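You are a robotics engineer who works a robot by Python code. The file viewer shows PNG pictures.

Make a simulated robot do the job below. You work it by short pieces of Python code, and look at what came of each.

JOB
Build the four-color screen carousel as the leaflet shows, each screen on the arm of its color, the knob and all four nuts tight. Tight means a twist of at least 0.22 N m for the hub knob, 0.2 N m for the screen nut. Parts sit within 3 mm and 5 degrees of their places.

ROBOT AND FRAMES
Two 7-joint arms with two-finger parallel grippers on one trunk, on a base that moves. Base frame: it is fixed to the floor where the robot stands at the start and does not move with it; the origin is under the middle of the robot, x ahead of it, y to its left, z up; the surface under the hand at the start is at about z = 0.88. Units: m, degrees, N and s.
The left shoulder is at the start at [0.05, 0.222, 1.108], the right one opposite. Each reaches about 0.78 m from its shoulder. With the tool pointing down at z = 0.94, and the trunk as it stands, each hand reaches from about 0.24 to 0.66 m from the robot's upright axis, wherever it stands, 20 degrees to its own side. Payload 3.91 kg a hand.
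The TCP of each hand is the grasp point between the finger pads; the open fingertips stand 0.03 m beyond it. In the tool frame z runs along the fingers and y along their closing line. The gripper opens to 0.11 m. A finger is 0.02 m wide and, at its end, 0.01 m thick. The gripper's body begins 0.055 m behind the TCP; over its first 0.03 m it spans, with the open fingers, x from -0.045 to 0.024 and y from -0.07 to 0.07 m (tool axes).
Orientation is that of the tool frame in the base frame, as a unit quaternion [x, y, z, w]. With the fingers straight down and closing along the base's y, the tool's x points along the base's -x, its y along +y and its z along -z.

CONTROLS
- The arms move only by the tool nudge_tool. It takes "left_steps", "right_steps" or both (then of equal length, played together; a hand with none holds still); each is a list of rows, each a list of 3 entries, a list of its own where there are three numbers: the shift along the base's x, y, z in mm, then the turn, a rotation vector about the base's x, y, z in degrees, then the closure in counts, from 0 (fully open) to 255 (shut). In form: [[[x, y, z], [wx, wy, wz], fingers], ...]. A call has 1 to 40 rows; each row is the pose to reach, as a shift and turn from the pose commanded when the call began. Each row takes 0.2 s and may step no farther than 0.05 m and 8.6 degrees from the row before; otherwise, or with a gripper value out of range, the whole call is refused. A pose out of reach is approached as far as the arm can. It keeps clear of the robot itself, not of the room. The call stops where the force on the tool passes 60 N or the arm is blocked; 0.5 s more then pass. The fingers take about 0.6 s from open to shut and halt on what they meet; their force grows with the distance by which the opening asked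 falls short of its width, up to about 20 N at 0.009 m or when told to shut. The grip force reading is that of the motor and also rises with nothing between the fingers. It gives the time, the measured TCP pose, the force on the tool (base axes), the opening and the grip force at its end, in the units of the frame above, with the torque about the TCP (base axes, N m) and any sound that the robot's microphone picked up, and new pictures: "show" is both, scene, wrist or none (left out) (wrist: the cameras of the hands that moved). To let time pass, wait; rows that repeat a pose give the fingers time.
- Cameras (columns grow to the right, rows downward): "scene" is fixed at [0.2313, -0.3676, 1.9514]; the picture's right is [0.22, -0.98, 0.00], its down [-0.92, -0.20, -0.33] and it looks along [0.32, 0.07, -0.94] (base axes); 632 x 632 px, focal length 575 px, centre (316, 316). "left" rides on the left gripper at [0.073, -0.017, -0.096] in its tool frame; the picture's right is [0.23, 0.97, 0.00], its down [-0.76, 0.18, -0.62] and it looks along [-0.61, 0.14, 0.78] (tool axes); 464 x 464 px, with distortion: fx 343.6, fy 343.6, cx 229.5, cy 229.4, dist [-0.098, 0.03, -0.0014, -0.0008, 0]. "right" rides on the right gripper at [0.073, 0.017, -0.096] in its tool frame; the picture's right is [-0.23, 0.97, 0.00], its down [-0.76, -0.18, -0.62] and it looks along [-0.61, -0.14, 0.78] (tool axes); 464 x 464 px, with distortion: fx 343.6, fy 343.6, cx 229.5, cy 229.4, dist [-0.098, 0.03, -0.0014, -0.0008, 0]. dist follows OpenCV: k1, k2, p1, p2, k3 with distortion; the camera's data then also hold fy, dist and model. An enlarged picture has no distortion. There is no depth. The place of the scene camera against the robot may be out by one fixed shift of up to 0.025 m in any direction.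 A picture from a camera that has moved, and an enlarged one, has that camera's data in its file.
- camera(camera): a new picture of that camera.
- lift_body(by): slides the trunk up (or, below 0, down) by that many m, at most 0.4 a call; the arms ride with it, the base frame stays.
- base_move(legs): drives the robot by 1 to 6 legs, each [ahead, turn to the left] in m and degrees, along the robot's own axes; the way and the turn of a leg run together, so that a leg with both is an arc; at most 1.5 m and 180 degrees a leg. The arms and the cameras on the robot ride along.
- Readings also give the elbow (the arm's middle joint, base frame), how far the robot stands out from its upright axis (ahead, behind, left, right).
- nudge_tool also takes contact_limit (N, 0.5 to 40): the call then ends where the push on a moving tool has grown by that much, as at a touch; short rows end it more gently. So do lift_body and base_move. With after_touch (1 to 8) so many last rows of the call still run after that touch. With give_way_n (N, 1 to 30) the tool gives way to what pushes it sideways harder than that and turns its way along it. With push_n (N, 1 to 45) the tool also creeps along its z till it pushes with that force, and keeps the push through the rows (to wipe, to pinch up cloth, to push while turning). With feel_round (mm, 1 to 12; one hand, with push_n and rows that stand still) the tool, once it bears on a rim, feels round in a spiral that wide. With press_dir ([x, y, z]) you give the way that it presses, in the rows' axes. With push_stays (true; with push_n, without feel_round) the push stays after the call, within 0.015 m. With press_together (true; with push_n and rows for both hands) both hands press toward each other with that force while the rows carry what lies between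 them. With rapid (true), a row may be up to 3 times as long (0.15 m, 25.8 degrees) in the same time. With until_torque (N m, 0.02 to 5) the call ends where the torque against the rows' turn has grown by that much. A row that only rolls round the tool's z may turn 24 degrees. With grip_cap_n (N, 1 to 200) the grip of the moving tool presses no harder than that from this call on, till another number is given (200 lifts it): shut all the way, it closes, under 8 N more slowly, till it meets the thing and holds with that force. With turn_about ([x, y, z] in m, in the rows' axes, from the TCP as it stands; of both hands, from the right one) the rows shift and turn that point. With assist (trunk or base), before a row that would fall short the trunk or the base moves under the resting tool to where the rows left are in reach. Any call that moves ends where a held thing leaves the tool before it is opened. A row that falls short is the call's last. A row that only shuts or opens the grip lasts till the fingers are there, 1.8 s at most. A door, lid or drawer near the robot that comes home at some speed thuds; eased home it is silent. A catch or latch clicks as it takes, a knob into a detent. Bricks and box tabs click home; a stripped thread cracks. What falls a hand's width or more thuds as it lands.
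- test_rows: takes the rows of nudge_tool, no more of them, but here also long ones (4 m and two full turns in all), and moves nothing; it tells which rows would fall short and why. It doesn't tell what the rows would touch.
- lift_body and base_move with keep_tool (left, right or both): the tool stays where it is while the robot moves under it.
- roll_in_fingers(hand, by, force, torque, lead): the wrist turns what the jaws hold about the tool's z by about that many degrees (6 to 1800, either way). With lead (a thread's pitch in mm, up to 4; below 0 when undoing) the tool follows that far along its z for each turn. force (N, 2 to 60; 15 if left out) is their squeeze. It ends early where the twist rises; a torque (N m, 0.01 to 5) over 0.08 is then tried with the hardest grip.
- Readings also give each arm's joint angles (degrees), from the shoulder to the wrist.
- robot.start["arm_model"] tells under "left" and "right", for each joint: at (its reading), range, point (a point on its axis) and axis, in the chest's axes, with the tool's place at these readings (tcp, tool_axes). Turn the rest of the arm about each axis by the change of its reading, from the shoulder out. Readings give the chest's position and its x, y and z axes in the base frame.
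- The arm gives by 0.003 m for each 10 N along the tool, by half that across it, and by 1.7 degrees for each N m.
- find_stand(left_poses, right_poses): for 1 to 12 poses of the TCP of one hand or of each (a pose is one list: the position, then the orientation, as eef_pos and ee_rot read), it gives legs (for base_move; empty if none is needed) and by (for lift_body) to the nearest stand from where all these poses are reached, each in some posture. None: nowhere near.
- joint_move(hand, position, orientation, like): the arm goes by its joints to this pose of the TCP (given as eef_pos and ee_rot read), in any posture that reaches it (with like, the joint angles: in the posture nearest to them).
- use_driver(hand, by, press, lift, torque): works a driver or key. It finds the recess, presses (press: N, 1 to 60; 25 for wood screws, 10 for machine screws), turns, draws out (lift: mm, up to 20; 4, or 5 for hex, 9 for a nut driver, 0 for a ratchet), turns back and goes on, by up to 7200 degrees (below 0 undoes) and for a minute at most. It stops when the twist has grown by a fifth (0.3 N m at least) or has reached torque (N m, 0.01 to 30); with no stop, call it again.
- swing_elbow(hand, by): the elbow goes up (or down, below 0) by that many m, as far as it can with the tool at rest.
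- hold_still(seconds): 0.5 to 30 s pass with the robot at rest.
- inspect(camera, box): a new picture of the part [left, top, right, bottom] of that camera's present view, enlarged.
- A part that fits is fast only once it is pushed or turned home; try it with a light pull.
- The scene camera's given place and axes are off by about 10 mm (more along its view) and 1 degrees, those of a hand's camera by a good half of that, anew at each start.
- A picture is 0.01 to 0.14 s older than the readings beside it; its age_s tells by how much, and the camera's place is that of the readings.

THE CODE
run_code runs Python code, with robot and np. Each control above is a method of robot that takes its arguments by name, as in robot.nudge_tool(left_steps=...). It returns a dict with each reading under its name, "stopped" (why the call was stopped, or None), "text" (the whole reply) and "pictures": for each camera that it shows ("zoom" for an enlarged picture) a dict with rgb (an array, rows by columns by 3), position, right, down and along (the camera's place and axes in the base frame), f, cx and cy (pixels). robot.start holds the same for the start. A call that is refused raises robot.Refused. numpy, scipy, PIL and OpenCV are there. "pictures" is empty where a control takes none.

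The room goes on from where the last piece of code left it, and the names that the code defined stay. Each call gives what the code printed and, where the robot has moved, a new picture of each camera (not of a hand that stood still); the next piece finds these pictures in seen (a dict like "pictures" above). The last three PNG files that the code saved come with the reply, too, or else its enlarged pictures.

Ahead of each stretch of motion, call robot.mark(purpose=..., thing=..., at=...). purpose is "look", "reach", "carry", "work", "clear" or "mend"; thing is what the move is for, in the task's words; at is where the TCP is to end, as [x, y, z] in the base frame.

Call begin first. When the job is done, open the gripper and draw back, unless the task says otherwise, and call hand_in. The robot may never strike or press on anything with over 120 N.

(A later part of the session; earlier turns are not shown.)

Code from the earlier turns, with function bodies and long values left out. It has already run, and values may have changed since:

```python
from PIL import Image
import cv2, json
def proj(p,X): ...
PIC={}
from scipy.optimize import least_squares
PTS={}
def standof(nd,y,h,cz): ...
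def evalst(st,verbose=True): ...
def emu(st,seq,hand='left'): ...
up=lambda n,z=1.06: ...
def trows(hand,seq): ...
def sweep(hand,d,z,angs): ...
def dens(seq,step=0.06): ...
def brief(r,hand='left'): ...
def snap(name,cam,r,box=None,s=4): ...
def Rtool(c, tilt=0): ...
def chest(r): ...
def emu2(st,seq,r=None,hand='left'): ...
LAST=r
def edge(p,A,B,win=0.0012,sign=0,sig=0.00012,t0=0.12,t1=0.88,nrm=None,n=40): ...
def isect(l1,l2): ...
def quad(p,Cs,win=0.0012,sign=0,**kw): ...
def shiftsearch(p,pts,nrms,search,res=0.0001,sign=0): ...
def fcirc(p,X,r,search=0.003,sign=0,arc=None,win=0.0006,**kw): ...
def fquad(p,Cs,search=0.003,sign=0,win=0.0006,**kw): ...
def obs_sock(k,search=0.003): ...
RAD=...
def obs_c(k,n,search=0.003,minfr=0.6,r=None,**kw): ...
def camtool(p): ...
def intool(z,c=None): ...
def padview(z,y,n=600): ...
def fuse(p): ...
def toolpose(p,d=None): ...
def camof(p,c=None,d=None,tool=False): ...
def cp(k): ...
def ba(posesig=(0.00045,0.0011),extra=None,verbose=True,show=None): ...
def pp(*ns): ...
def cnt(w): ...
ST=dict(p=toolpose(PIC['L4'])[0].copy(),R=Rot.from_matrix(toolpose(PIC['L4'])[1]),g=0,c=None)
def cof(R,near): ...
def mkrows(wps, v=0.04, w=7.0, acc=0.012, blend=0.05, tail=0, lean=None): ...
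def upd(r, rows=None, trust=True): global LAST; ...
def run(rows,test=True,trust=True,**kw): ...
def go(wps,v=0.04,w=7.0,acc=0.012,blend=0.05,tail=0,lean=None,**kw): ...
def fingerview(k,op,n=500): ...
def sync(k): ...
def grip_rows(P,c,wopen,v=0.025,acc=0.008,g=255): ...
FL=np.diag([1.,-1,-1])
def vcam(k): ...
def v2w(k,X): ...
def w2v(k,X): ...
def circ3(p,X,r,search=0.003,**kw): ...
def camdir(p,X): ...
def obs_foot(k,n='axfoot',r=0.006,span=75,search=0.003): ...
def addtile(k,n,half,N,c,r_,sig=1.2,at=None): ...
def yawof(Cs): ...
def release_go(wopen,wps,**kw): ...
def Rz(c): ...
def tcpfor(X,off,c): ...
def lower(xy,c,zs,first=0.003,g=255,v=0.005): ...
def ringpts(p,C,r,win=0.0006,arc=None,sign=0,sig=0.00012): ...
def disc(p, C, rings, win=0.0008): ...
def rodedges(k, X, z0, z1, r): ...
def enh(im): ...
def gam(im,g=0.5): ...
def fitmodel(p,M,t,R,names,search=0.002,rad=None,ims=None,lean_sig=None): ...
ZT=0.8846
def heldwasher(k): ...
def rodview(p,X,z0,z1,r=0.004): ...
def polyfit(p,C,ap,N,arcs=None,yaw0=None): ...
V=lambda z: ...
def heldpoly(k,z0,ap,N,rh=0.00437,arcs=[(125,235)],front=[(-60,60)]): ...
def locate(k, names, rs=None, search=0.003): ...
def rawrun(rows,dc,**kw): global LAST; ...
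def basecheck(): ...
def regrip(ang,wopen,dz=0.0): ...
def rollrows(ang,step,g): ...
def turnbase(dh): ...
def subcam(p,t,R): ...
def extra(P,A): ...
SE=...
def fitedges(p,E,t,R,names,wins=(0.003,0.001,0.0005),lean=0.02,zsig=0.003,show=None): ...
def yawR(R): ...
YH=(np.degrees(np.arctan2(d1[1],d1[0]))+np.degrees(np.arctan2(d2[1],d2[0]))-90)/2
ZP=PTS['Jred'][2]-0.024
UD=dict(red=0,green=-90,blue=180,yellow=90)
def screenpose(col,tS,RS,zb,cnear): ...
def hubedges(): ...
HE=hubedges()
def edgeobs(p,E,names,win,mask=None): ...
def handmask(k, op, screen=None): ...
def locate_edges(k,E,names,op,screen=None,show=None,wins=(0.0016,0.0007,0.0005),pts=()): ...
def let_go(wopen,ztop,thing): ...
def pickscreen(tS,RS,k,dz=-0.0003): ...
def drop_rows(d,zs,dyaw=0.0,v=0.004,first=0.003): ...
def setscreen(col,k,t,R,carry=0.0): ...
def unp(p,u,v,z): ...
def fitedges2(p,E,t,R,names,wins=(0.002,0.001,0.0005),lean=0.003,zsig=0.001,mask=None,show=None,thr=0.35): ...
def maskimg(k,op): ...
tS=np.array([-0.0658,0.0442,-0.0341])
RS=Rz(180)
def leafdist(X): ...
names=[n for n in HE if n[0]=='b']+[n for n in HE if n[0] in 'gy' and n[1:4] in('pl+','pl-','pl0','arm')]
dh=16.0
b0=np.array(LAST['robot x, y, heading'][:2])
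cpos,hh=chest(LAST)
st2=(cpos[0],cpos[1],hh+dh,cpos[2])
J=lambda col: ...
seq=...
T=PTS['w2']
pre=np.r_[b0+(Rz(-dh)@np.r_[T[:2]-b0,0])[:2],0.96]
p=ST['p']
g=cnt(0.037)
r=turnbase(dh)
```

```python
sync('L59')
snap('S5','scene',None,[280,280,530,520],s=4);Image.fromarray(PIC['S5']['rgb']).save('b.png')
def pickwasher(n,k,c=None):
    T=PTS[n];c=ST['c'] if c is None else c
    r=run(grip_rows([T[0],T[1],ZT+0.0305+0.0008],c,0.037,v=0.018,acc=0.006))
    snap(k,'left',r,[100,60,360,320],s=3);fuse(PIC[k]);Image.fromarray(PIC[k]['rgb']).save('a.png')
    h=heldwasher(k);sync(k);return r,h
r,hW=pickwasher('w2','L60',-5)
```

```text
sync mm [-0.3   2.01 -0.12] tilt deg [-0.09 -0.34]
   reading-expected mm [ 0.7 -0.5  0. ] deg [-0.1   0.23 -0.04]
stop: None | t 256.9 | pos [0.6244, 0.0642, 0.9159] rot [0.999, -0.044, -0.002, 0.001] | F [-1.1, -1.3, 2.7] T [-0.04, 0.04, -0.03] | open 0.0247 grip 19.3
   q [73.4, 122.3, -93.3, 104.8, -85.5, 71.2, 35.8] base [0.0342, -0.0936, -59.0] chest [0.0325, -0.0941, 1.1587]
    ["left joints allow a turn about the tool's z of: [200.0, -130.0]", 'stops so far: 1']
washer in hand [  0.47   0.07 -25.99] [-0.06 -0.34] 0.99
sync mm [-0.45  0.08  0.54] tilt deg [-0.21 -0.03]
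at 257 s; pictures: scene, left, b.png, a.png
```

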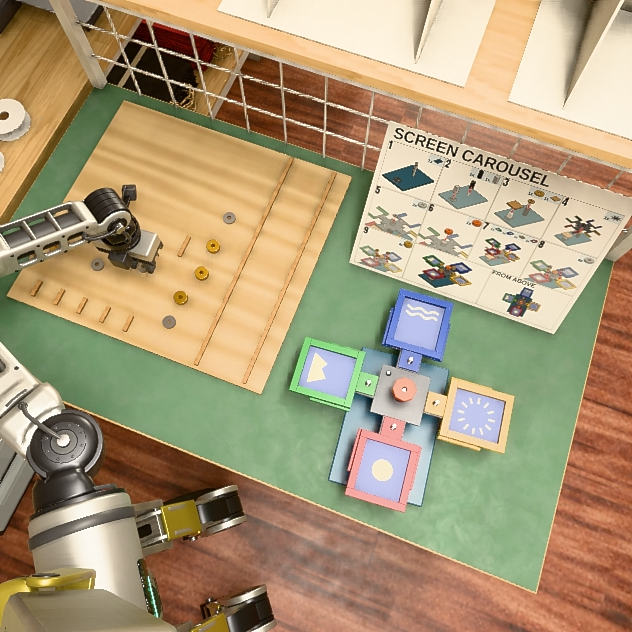

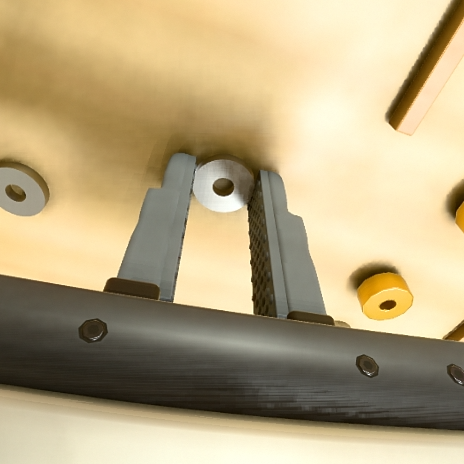

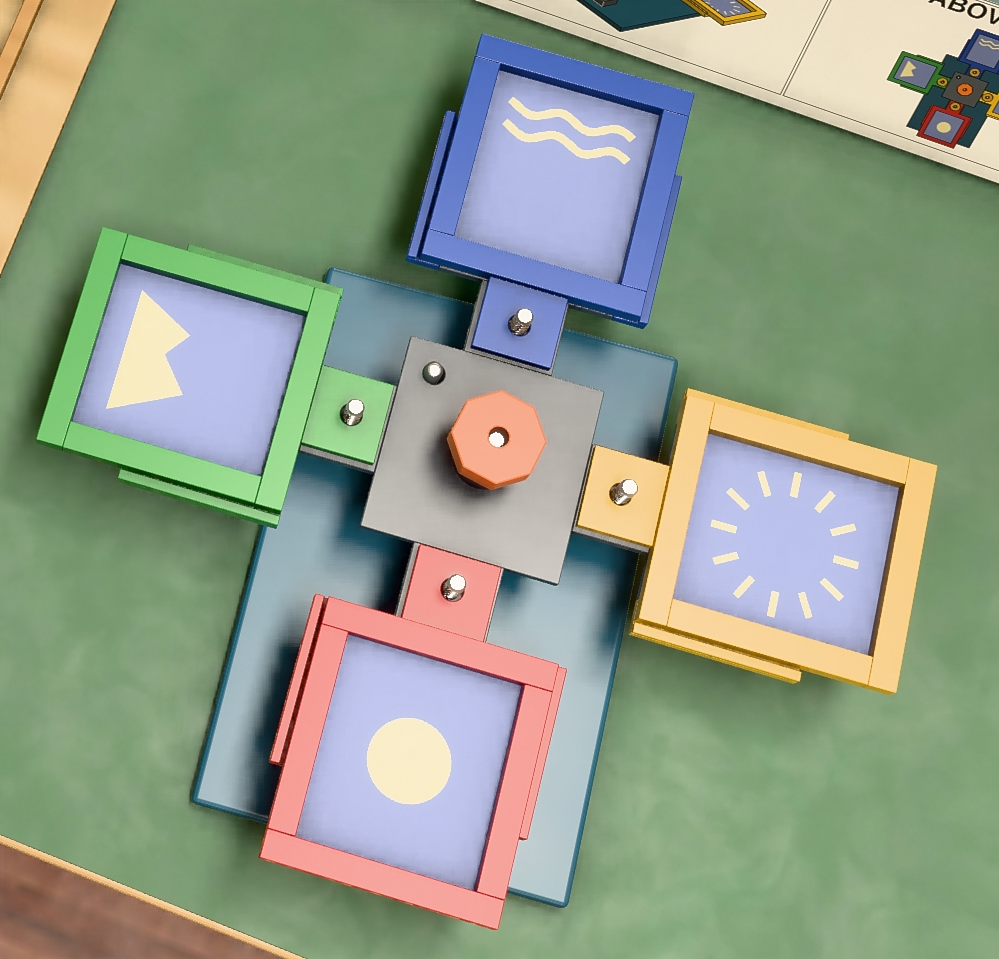

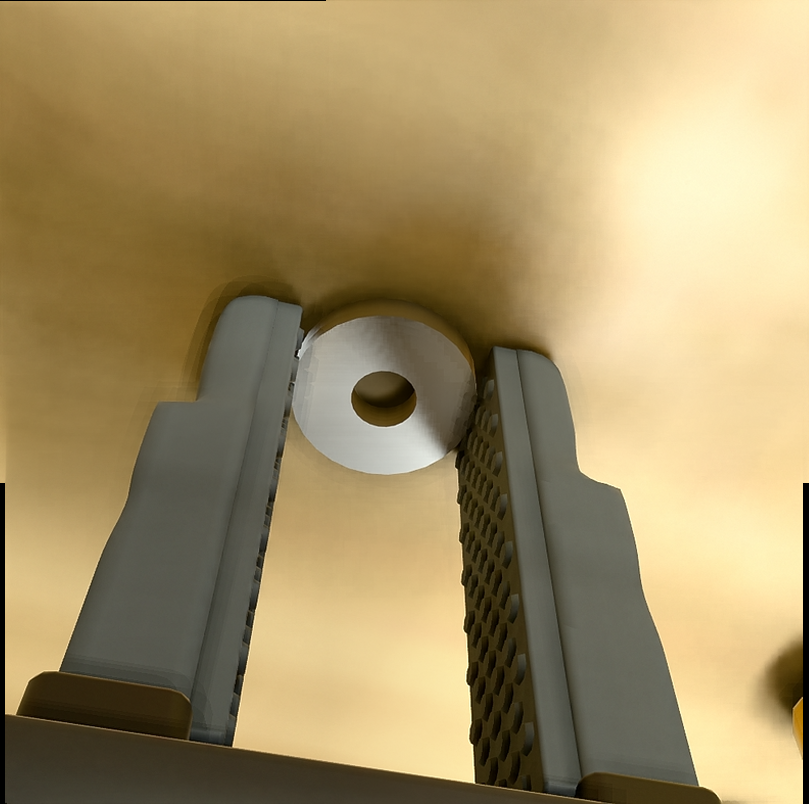

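```python
for k in ('S4','S5'):
    p=cp(k);o=[]
    for col in ('red','green','blue','yellow'):
        try:
            C,rr,fr,_=fcirc(p,J(col),0.003,0.002);o.append((col,np.round((C-J(col))[:2]*1000,2).tolist(),round(rr*1000,2),round(fr,2)))
        except Exception as e: o.append((col,'x'))
    print(k,o)
JS=['Jred','Jgreen','Jblue','Jyellow']
def carryto(col,h,zbot,c,k,thing,zc=1.03,via=None,gap=0.006):
    # h: hole centre in the hand; zbot: the part's underside in the hand
    P=tcpfor(np.r_[J(col)[:2],J(col)[2]+gap],np.r_[h[:2],zbot],c)
    robot.mark(purpose='carry',thing=thing,at=[float(P[0]),float(P[1]),float(ZP+0.006-zbot)])
    p=ST['p'];c0=ST['c'];d=(P-p)[:2];d/=np.linalg.norm(d)
    wps=[((p[0],p[1],0.96),c0,255),((p[0]+d[0]*0.14,p[1]+d[1]*0.14,zc),c0+(c-c0)*0.3,255)]+([] if via is None else via)+[((P[0],P[1],zc+0.005),c,255),(P,c,255)]
    r=go(wps,v=0.044,w=8.0,blend=0.05)
    snap(k,'left',r,[0,0,464,330],s=3);fuse(PIC[k]);Image.fromarray(PIC[k]['rgb']).save('a.png')
    return r
r=carryto('blue',hW,hW[2]-0.0052,-5,'L61','grey washer for the blue screen',zc=1.04)
```

```text
S4 [('red', [-0.02, -0.02], np.float64(3.06), np.float64(1.0)), ('green', [0.01, 0.0], np.float64(3.04), np.float64(1.0)), ('blue', [0.02, 0.02], np.float64(3.06), np.float64(1.0)), ('yellow', [0.01, 0.02], np.float64(3.03), np.float64(1.0))]
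S5 [('red', [0.11, 0.25], np.float64(3.12), np.float64(1.0)), ('green', [0.17, 0.12], np.float64(3.08), np.float64(1.0)), ('blue', [0.06, 0.15], np.float64(3.11), np.float64(1.0)), ('yellow', [0.02, 0.15], np.float64(3.07), np.float64(1.0))]
rows 18
   reading-expected mm [ 1.  -0.8 -1. ] deg [-0.11  0.    0.07]
stop: None | t 261.0 | pos [0.5181, -0.4764, 1.0123] rot [0.999, -0.043, 0.0, 0.001] | F [-0.4, -0.2, -0.1] T [0.01, 0.0, -0.02] | open 0.0247 grip 20.1
   q [87.9, 28.5, -75.6, 59.6, -98.5, 100.6, 84.4] base [0.0342, -0.0936, -59.0] chest [0.0319, -0.0935, 1.1581]
    ["left joints allow a turn about the tool's z of: [250.0, -90.0]", 'stops so far: 1']
at 261 s; pictures: scene, left, a.png
```

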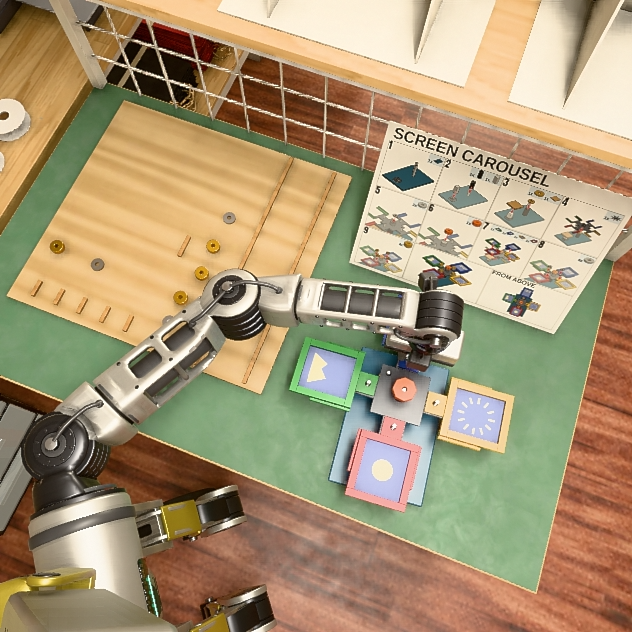

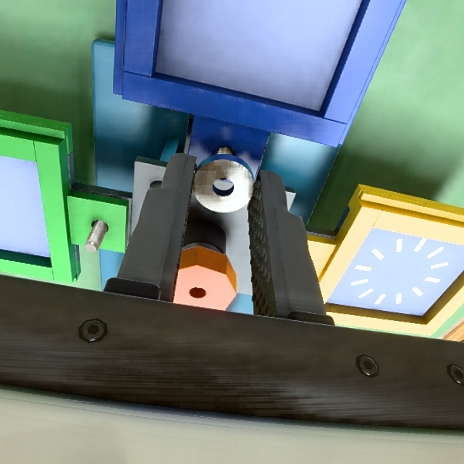

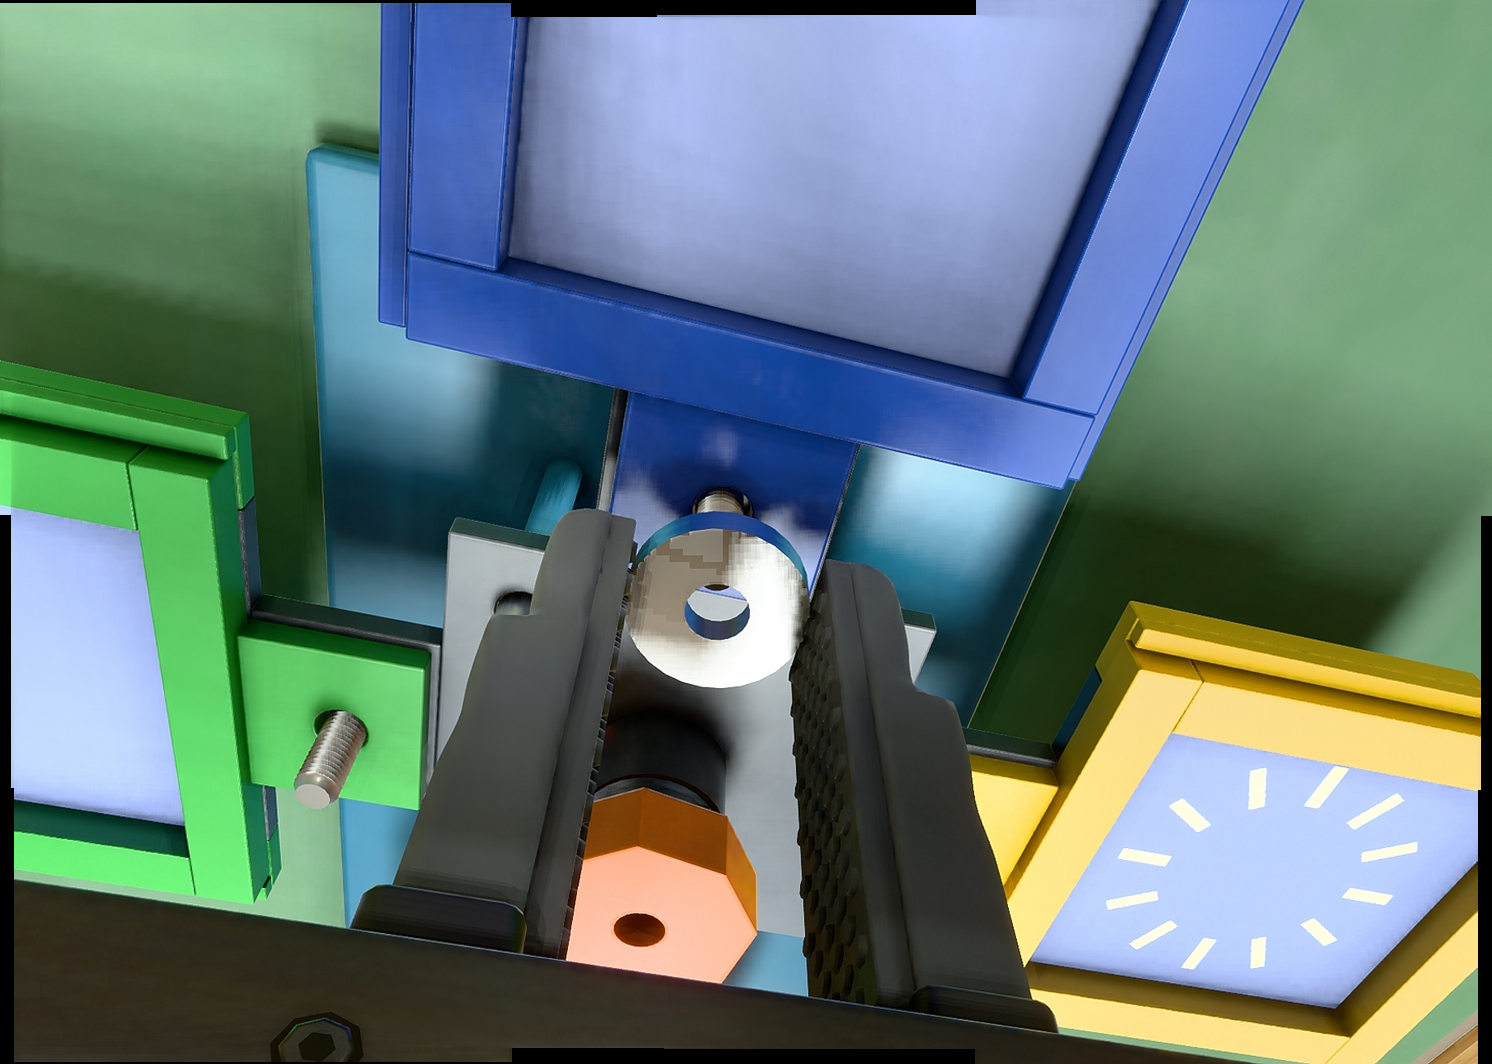

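```python
SP={}
def fitscreens(k):
    p=cp(k);out={}
    for col in ('red','green','blue','yellow'):
        print(col,end=' ')
        t,R=fitedges2(p,SE,np.r_[J(col)[:2],ZP],Rz(YH+UD[col]),['oy+','oy-','iy+','iy-','io','it','oo','te'],wins=(0.0012,0.0006,0.0005),lean=0.0003,zsig=0.0001)
        out[col]=(t,R);print('   off stud (radial in, side) mm',np.round((R.T@(t-J(col)))[:2]*1000,2),'yaw off %.2f'%((yawR(R)-YH-UD[col]+180)%360-180))
    return out
SP=fitscreens('S5')
p=cp('S5');C,rr,fr,_=fcirc(p,np.array([0.4581,-0.4701,0.996]),0.0044,0.002);print(C,rr,fr)
locate('L61',['Jgreen'])
q=cp('L61');print(circ3(q,np.array([0.4581,-0.4701,0.996]),0.0044))
```

```text
red edges {'oy+': '-0.04(75)', 'oy-': '0.12(75)', 'iy+': '0.14(64)', 'iy-': '-0.16(64)', 'io': '0.47(58)', 'it': '-0.05(58)', 'oo': '-0.01(78)', 'te': '-0.37(26)'}
  t [ 398.04 -465.22  952.16] yaw -4.70 up [-0.  0.]
   off stud (radial in, side) mm [ 0.02 -0.19] yaw off 0.31
green edges {'oy+': '-0.24(75)', 'oy-': '0.04(75)', 'iy+': '0.13(64)', 'iy-': '-0.23(64)', 'io': '0.15(58)', 'it': '-0.28(58)', 'oo': '-0.11(78)', 'te': '0.22(26)'}
  t [ 463.58 -409.91  952.14] yaw -94.83 up [ 0. -0.]
   off stud (radial in, side) mm [-0.64  0.5 ] yaw off 0.18
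blue edges {'oy+': '-0.47(75)', 'oy-': '0.05(75)', 'iy+': '0.20(64)', 'iy-': '-0.12(64)', 'io': '0.06(58)', 'it': '-0.12(58)', 'oo': '0.12(78)', 'te': '-0.04(26)'}
  t [ 518.15 -475.93  952.16] yaw 174.68 up [-0.  0.]
   off stud (radial in, side) mm [-0.62  0.35] yaw off -0.31
yellow edges {'oy+': '-0.00(75)', 'oy-': '0.08(75)', 'iy+': '-0.00(64)', 'iy-': '-0.04(64)', 'io': '0.04(58)', 'it': '-0.06(58)', 'oo': '0.08(78)', 'te': '-0.08(26)'}
  t [ 452.59 -529.63  952.17] yaw 85.32 up [0. 0.]
   off stud (radial in, side) mm [0.41 0.  ] yaw off 0.33
[ 0.458  -0.4699  0.996 ] 0.004313113201959478 0.8916666666666667
locate ['Jgreen'] res px 0.2 d [-0.64 -0.14  0.53] [0.01 0.02 0.02]
(array([ 0.4555, -0.47  ,  0.9928]), np.float64(1.0), array([ 0.4594, -0.47  ,  0.996 ]), np.float64(0.004278693913767659))
at 261 s; pictures: none, as the robot has not moved
```

```python
def mkWE():
    W={}
    for col,(t,R) in SP.items():
        for n in ['oy+','oy-','iy+','iy-','it','ts+','ts-','ty+','ty-','te']:
            A,B=SE[n];W[col[0]+n]=(t+R@np.array(A),t+R@np.array(B))
    return W
WE=mkWE()
PTS['ktop']=np.array([0.4582,-0.470,0.995]);RAD['ktop']=4.3
def locw(k,op,pts=('Jred','Jgreen','Jblue','Jyellow','ktop'),show='a.png',wins=(0.0012,0.0006,0.0005),part=(-0.043,-0.024)):
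    p=PIC[k];fuse(p);q=cp(k);hm=handmask(k,op,None);o=vcam(k)['position'];P0,R0_=toolpose(p)
    def vis(X):
        V=(X-P0)@R0_@FL;d=V-o;ok=hm(X)
        for z in np.linspace(part[0],part[1],5):
            Y=o+d*((z-o[2])/d[:,2])[:,None];ok&=np.hypot(Y[:,0],Y[:,1])>0.0155
        oc=q['position'];d=X-oc
        for z in np.linspace(0.96,0.995,6):
            Y=oc+d*((z-oc[2])/d[:,2])[:,None];ok&=(np.hypot(Y[:,0]-0.4582,Y[:,1]+0.470)>0.023)|(X[:,2]>0.99)
        return ok
    PP=[]
    for n in pts:
        u=proj(q,PTS[n])
        if not(10<u[0]<p['rgb'].shape[1]-10 and 25<u[1]<p['rgb'].shape[0]-10) or not vis(PTS[n][None])[0]: continue
        try: C,rr,fr,_=fcirc(q,PTS[n],RAD[n]/1000,0.002)
        except Exception: continue
        if fr>0.68 and abs(rr-RAD[n]/1000)<0.0003: PP.append((n,PTS[n],proj(q,C)))
    for win in wins:
        uv,mod,ids=edgeobs(cp(k),WE,list(WE),win,vis)
        w=np.array([1/np.sqrt(max(1,(ids==n).sum()/1.5)) for n in ids])
        def f(d,raw=False):
            q=camof(p,d=d);r_=((uv[:,:1]-q['cx'])*q['right']+(uv[:,1:]-q['cy'])*q['down'])/q['f']+q['along'];o_=q['position']
            X=o_+r_*((mod[:,2]-o_[2])/r_[:,2])[:,None];e=((X-mod[:,:3])*mod[:,3:]).sum(1)
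            if raw: return e
            e=e/0.00025;e=np.sign(e)*np.sqrt(2*np.log1p(e*e/2))
            return np.r_[e*w,d[:3]/0.00045,d[3:]/0.0011,np.ravel([(proj(q,X_)-u_)/(q['f']*0.00018/np.linalg.norm(X_-o_)) for _,X_,u_ in PP])]
        s=least_squares(f,p['d'],x_scale=1e-3);p['d']=s.x
    e=f(s.x,True);q=cp(k)
    print('locw',[(n,np.round(proj(q,X_)-u_,1).tolist()) for n,X_,u_ in PP],len(set(ids.tolist())),'edges, median |e| %.2f'%(np.median(np.abs(e))*1000),'d',np.round(s.x[:3]*1000,2),np.round(np.degrees(s.x[3:]),2))
    if show:
        im=p['rgb'].copy()
        for u,ee in zip(uv,e): cv2.circle(im,(int(u[0]*16),int(u[1]*16)),30,(255,0,255) if abs(ee)<0.0003 else (0,0,0),-1,cv2.LINE_AA,4)
        Image.fromarray(im).save(show)
locw('L61',0.0247);sync('L61')
h2=heldwasher('L61')
print('washer over stud',(v2w('L61',h2-[0,0,0.0052])-J('blue'))*1000)
```

```text
locw [('Jgreen', [0.8, 0.1]), ('ktop', [-0.5, -0.6])] 22 edges, median |e| 0.12 d [-0.24 -0.24  0.94] [0.05 0.03 0.  ]
sync mm [-0.38  0.21  0.7 ] tilt deg [ 0.04 -0.01]
washer in hand [  0.42   0.07 -26.03] [ 0.02 -0.09] 0.94
washer over stud [ 0.1921 -0.3027  6.0709]
at 261 s; pictures: a.png
```

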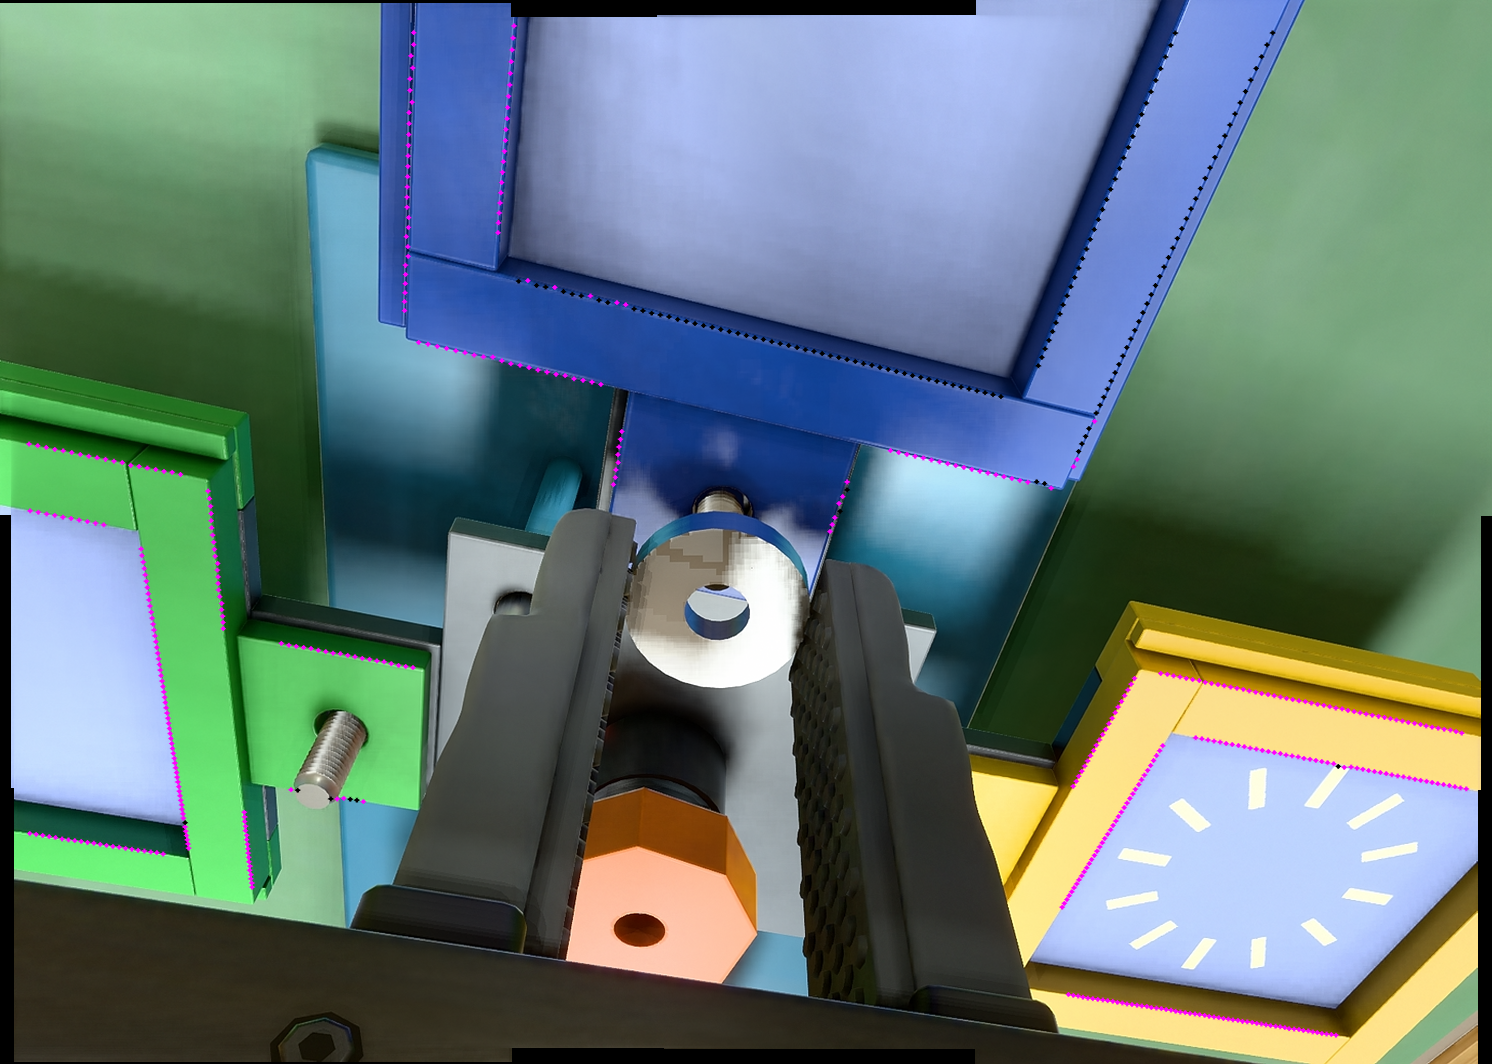

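```python
def setwasher(col,k,h,k2):
    B=v2w(k,h-[0,0,0.0052]);d=(J(col)-B)[:2];zt=ST['p'][2]-(B[2]-(ZP+0.006));print('shift',np.round(d*1000,2),'to z',round(zt,4))
    r=run(drop_rows(d,[zt+0.019,zt+0.015,zt+0.002,zt-0.0003],v=0.0045),contact_limit=4)
    snap(k2,'left',r,[0,0,464,330],s=2);fuse(PIC[k2]);locw(k2,r['left_opening'],part=(-0.032,-0.025));sync(k2)
    print('washer underside over tab mm',np.round((v2w(k2,h-[0,0,0.0052])-np.r_[J(col)[:2],ZP+0.006])*1000,2));return r
r=setwasher('blue','L61',h2,'L62')
```

```text
shift [-0.19  0.3 ] to z 0.9894
   reading-expected mm [ 0.8 -0.4  0. ] deg [-0.1   0.04  0.01]
stop: None | t 262.7 | pos [0.5179, -0.4759, 0.9891] rot [0.999, -0.043, 0.0, 0.001] | F [-0.5, 1.2, 0.3] T [0.01, 0.06, 0.0] | open 0.0247 grip 19.8
   q [85.4, 29.1, -76.2, 60.6, -99.3, 98.1, 84.7] base [0.0342, -0.0936, -59.0] chest [0.0318, -0.0935, 1.1581]
    ["left joints allow a turn about the tool's z of: [250.0, -90.0]", 'stops so far: 1']
locw [] 17 edges, median |e| 0.12 d [0.03 0.51 0.52] [ 0.04  0.02 -0.02]
sync mm [-0.3   0.62  0.46] tilt deg [0.02 0.01]
washer underside over tab mm [-0.11  0.54  0.17]
at 263 s; pictures: scene, left, a.png
```

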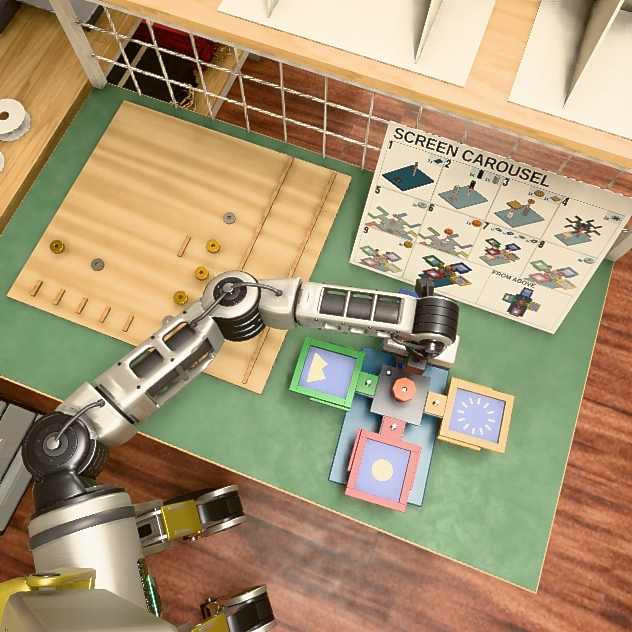

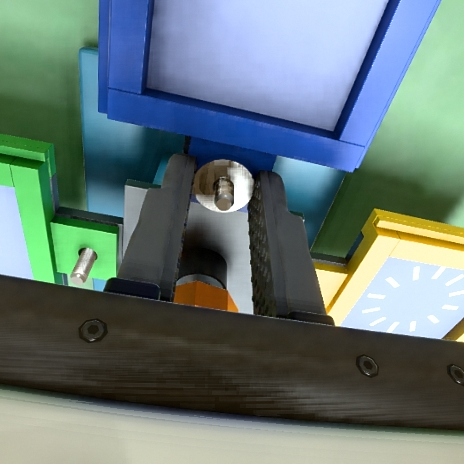

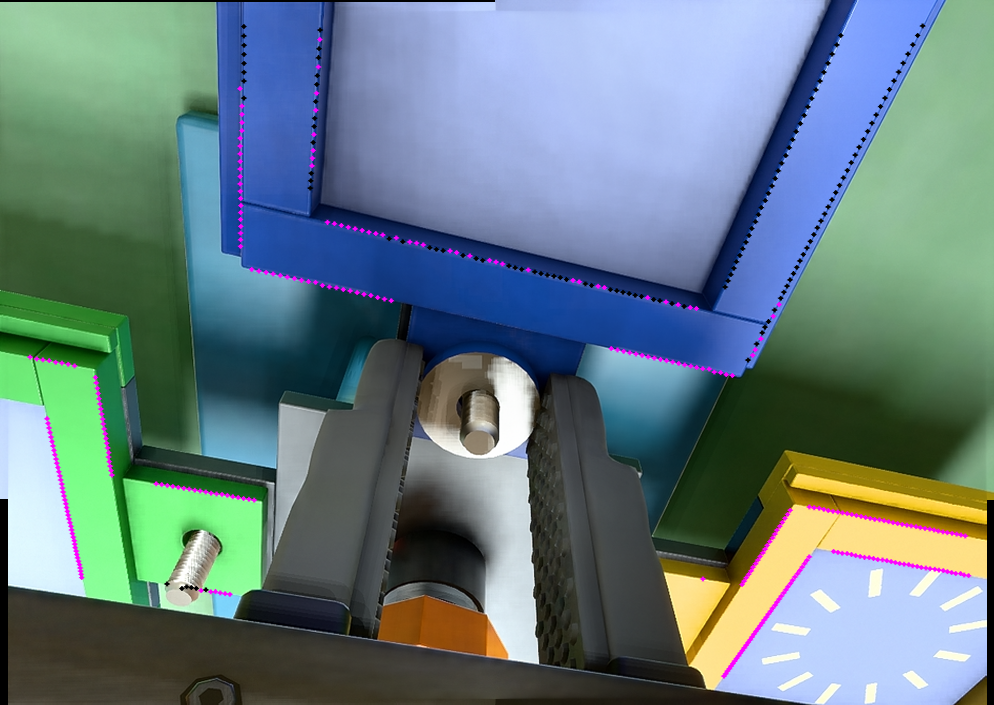

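```python
def fetch(n,c,k,thing,wopen,zt,zh=0.955,zup=1.025,via=None,names=None):
    T=PTS[n];g=cnt(wopen)
    robot.mark(purpose='reach',thing=thing,at=[float(T[0]),float(T[1]),zt])
    p=ST['p'];c0=ST['c'];d=(T-p)[:2];L=np.linalg.norm(d);d/=L
    wps=(via or [((p[0]+d[0]*0.05,p[1]+d[1]*0.05,zup+0.015),c0+(c-c0)*0.1,g)])+[((T[0]-d[0]*0.14,T[1]-d[1]*0.14,1.02),c0+(c-c0)*0.8,g),((T[0],T[1],zh+0.03),c,g),((T[0],T[1],zh),c,g)]
    r=go(wps,v=0.044,w=8.0,blend=0.05)
    snap(k,'left',r,[0,0,464,330],s=2);fuse(PIC[k]);Image.fromarray(PIC[k]['rgb']).save('b.png')
    locate(k,names or LEFT);sync(k);print('over',n,np.round((ST['p']-T)*1000,2));return r
LEFT=['w1','w3','w4','n1','n2','n3','n4']
r=let_go(0.037,1.022,'grey washer')
r=fetch('w3',-50,'L63','grey washer',0.037,0.9159)
```

```text
reading-expected mm [ 0.2  0.5 -0.6] deg [-0.11  0.01 -0.07]
stop: None | t 264.4 | pos [0.5172, -0.4745, 1.0214] rot [0.999, -0.044, 0.0, 0.001] | F [0.1, -0.4, 0.6] T [0.03, 0.01, 0.02] | open 0.0371 grip 0.0
   q [88.7, 28.5, -75.3, 59.6, -98.2, 101.5, 84.4] base [0.0342, -0.0936, -59.0] chest [0.032, -0.0935, 1.1581]
    ["left joints allow a turn about the tool's z of: [250.0, -90.0]", 'stops so far: 1']
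rows 15
   reading-expected mm [-0.6 -0.9 -1.5] deg [ 0.21 -0.1   0.2 ]
stop: None | t 267.8 | pos [0.7624, -0.0761, 0.9535] rot [0.907, -0.421, 0.0, -0.002] | F [-0.2, -0.5, 0.0] T [0.02, -0.04, -0.02] | open 0.0371 grip 0.0
   q [73.0, 85.0, -73.7, 64.6, -91.2, 88.9, -11.1] base [0.0342, -0.0936, -59.0] chest [0.0319, -0.0935, 1.1581]
    ["left joints allow a turn about the tool's z of: [160.0, -180.0]", 'stops so far: 1']
locate ['w3'] res px 0.4 d [ 0.68  0.88 -0.  ] [ 0.02 -0.01  0.  ]
sync mm [-0.28  1.43  0.05] tilt deg [0.08 0.12]
over w3 [-0.65  0.87 64.02]
at 268 s; pictures: scene, left, b.png
```

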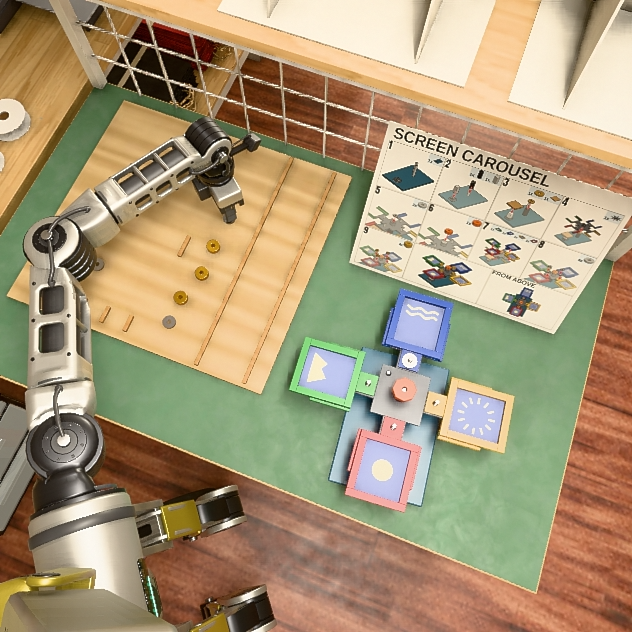

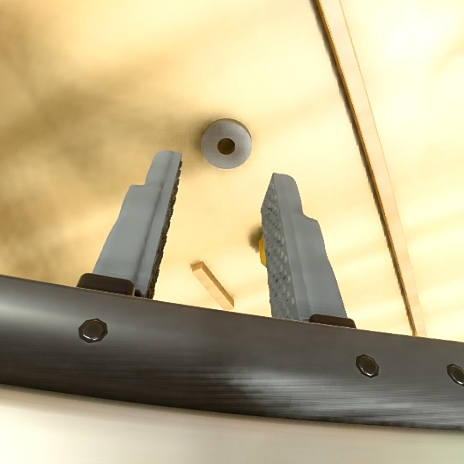

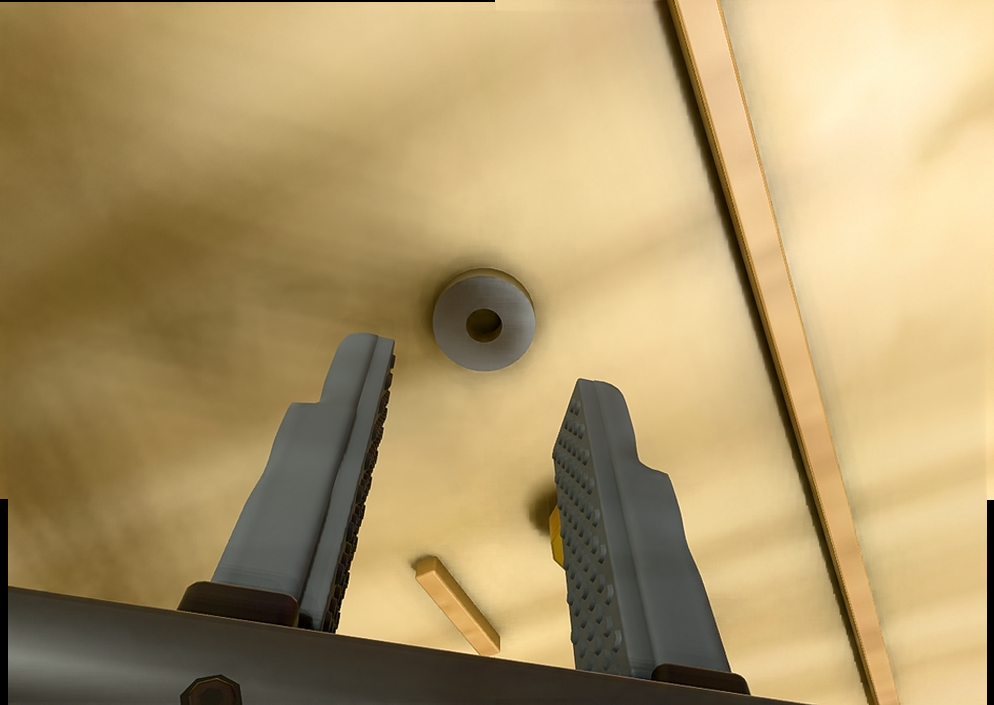

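```python
r,hW=pickwasher('w3','L64',-50);LEFT.remove('w3')
assert 0.023<r['left_opening']<0.0265 and np.hypot(*hW[:2])<0.002
r=carryto('yellow',hW,hW[2]-0.0052,-95,'L65','grey washer for the yellow screen',zc=1.045)
locw('L65',r['left_opening']);sync('L65')
h2=heldwasher('L65')
print('washer over stud',(v2w('L65',h2-[0,0,0.0052])-J('yellow'))*1000)
```

```text
reading-expected mm [ 0.9 -2.4  0.7] deg [-0.3  -0.11 -0.21]
stop: None | t 269.5 | pos [0.7639, -0.0776, 0.9166] rot [0.905, -0.424, 0.002, 0.002] | F [-1.1, 0.8, -0.1] T [0.04, 0.0, 0.03] | open 0.0233 grip 20.4
   q [68.3, 83.8, -75.8, 62.9, -88.5, 82.2, -12.2] base [0.0342, -0.0936, -59.0] chest [0.0318, -0.0935, 1.1581]
    ["left joints allow a turn about the tool's z of: [160.0, -180.0]", 'stops so far: 1']
washer in hand [ -1.27   0.08 -25.62] [0.12 0.  ] 0.99
sync mm [ 0.35 -0.67  0.1 ] tilt deg [ 0.11 -0.31]
rows 19
   reading-expected mm [ 1.1 -0.9 -0.9] deg [ 0.08 -0.08  0.22]
stop: None | t 273.9 | pos [0.4535, -0.5322, 1.012] rot [-0.677, 0.736, 0.0, 0.001] | F [0.9, -0.4, 0.3] T [-0.03, 0.02, -0.01] | open 0.0233 grip 20.3
   q [89.2, 14.7, -77.2, 49.0, -99.0, 99.0, -1.9] base [0.0342, -0.0936, -59.0] chest [0.0314, -0.0946, 1.161]
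    ["left joints allow a turn about the tool's z of: [170.0, -170.0]", 'stops so far: 1']
locw [('Jblue', [0.3, -0.5]), ('ktop', [-0.1, 0.1])] 23 edges, median |e| 0.12 d [-0.03 -0.33  0.99] [-0.   -0.04  0.02]
sync mm [-0.35  0.14  0.3 ] tilt deg [0.08 0.05]
washer in hand [ -1.19   0.08 -25.52] [ 0.1  -0.14] 0.96
washer over stud [ 0.3592 -0.4518  5.8518]
at 274 s; pictures: scene, left, a.png
```

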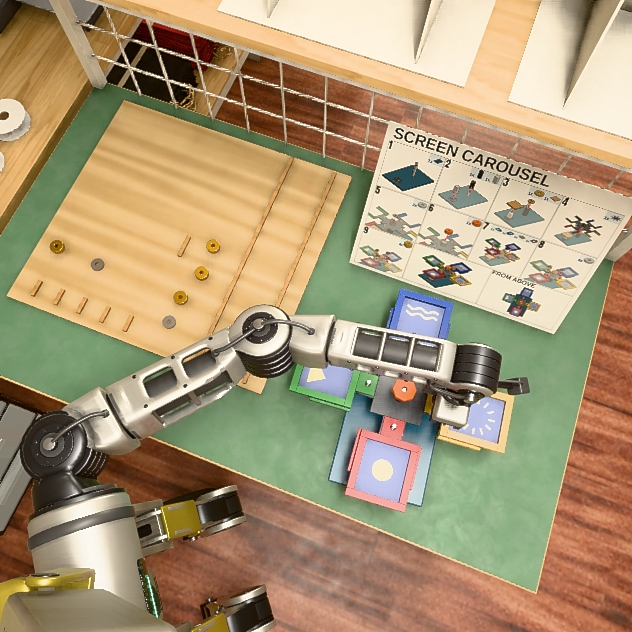

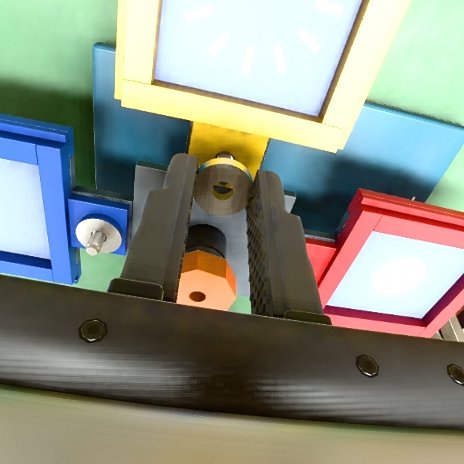

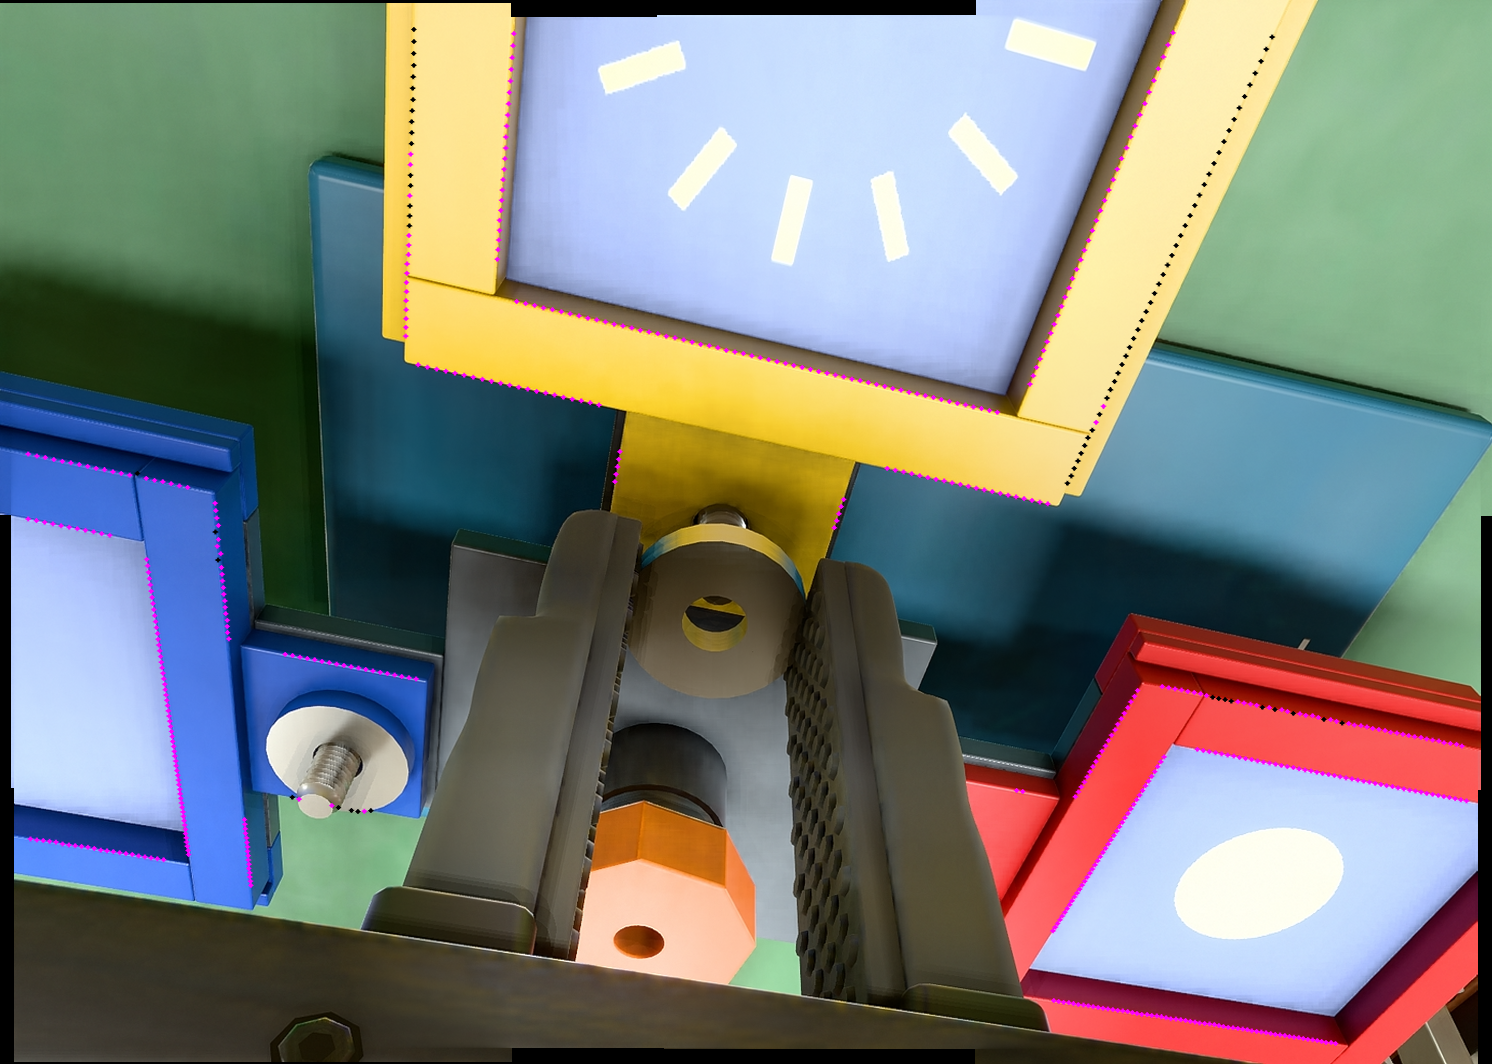

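```python
r=setwasher('yellow','L65',h2,'L66')
```

```text
shift [-0.36  0.45] to z 0.9889
   reading-expected mm [ 0.3 -0.9  0.3] deg [ 0.03 -0.   -0.  ]
stop: None | t 275.6 | pos [0.4526, -0.5321, 0.9889] rot [-0.677, 0.736, 0.0, 0.001] | F [0.0, -0.4, 1.3] T [-0.02, 0.03, 0.05] | open 0.0233 grip 19.6
   q [86.9, 15.1, -77.9, 49.7, -99.6, 96.7, -1.8] base [0.0342, -0.0936, -59.0] chest [0.0314, -0.0945, 1.161]
    ["left joints allow a turn about the tool's z of: [170.0, -170.0]", 'stops so far: 1']
locw [] 17 edges, median |e| 0.12 d [0.66 0.19 0.69] [-0.   -0.03 -0.01]
sync mm [0.69 0.43 0.13] tilt deg [0.04 0.06]
washer underside over tab mm [ 0.74  0.23 -0.08]
at 276 s; pictures: scene, left, a.png
```

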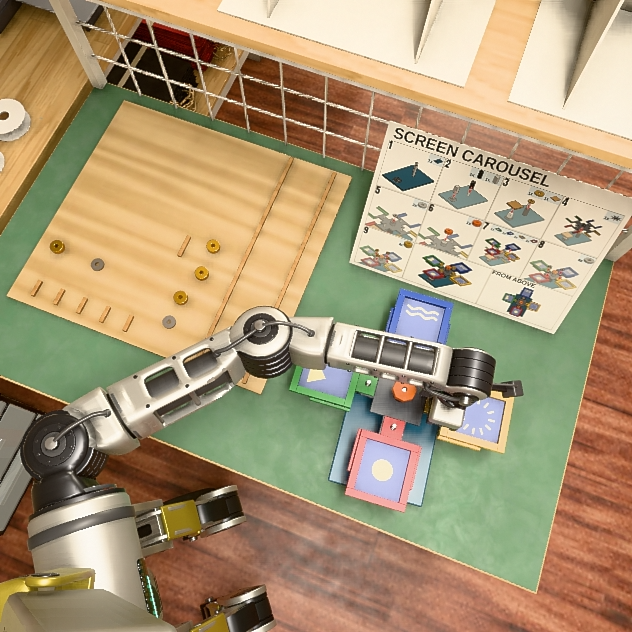

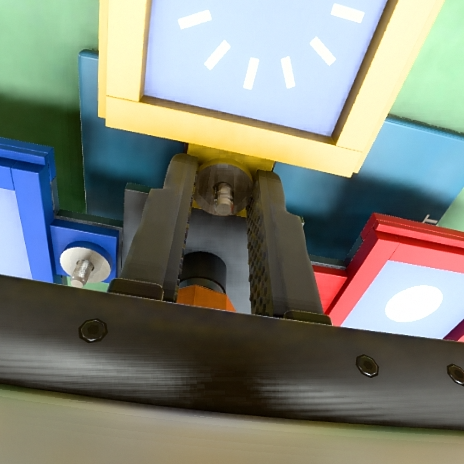

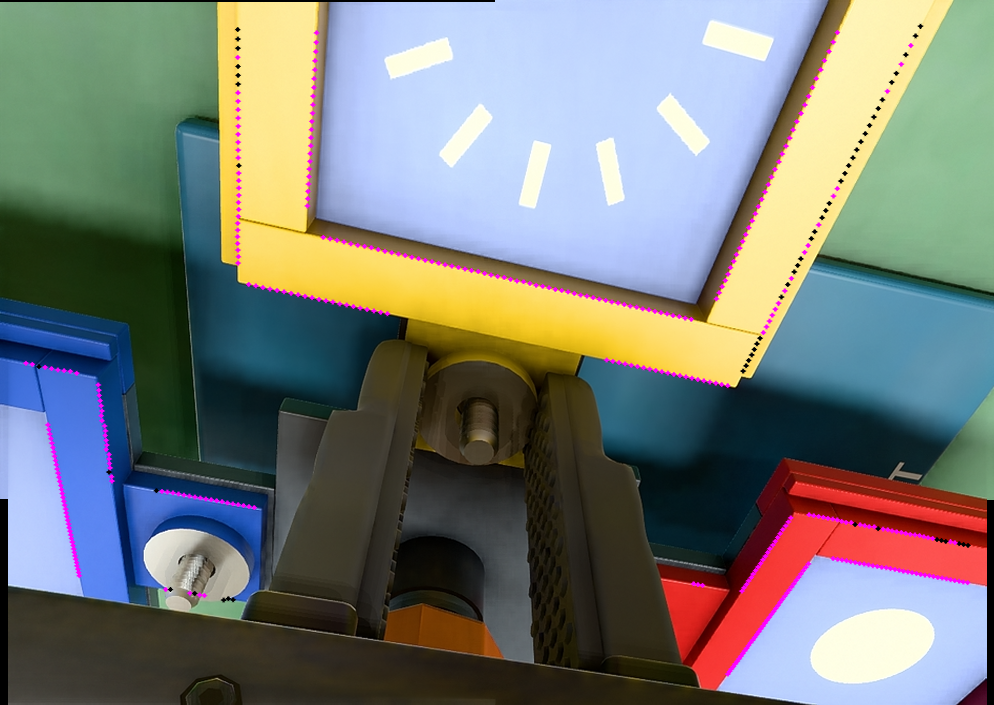

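```python
r=let_go(0.037,1.04,'grey washer')
r=fetch('w4',-60,'L67','grey washer',0.037,0.9159,zup=1.04)
```

```text
reading-expected mm [-0.8 -0.6 -1.6] deg [ 0.08 -0.08 -0.19]
stop: None | t 277.2 | pos [0.4523, -0.5316, 1.0384] rot [-0.676, 0.737, 0.0, 0.001] | F [0.2, 0.0, -0.4] T [-0.01, 0.0, 0.03] | open 0.0375 grip 0.1
   q [91.8, 14.1, -76.7, 47.7, -98.0, 101.4, -2.4] base [0.0342, -0.0936, -59.0] chest [0.0314, -0.0947, 1.161]
    ["left joints allow a turn about the tool's z of: [170.0, -170.0]", 'stops so far: 1']
rows 16
   reading-expected mm [-0.1  0.5 -1.1] deg [ 0.21  0.14 -0.  ]
stop: None | t 280.8 | pos [0.5212, -0.0174, 0.9539] rot [0.866, -0.5, -0.002, -0.001] | F [0.1, 0.4, 0.7] T [-0.02, -0.02, -0.03] | open 0.0375 grip 0.1
   q [79.1, 124.8, -86.8, 132.4, -89.1, 81.8, 6.9] base [0.0342, -0.0936, -59.0] chest [0.0329, -0.0941, 1.1568]
    ["left joints allow a turn about the tool's z of: [180.0, -160.0]", 'stops so far: 1']
locate ['w4', 'n4'] res px 0.1 d [-0.23  0.08  0.08] [ 0.  0. -0.]
sync mm [-0.72  0.78 -0.47] tilt deg [-0.21  0.2 ]
over w4 [-0.76  1.06 63.74]
at 281 s; pictures: scene, left, b.png
```

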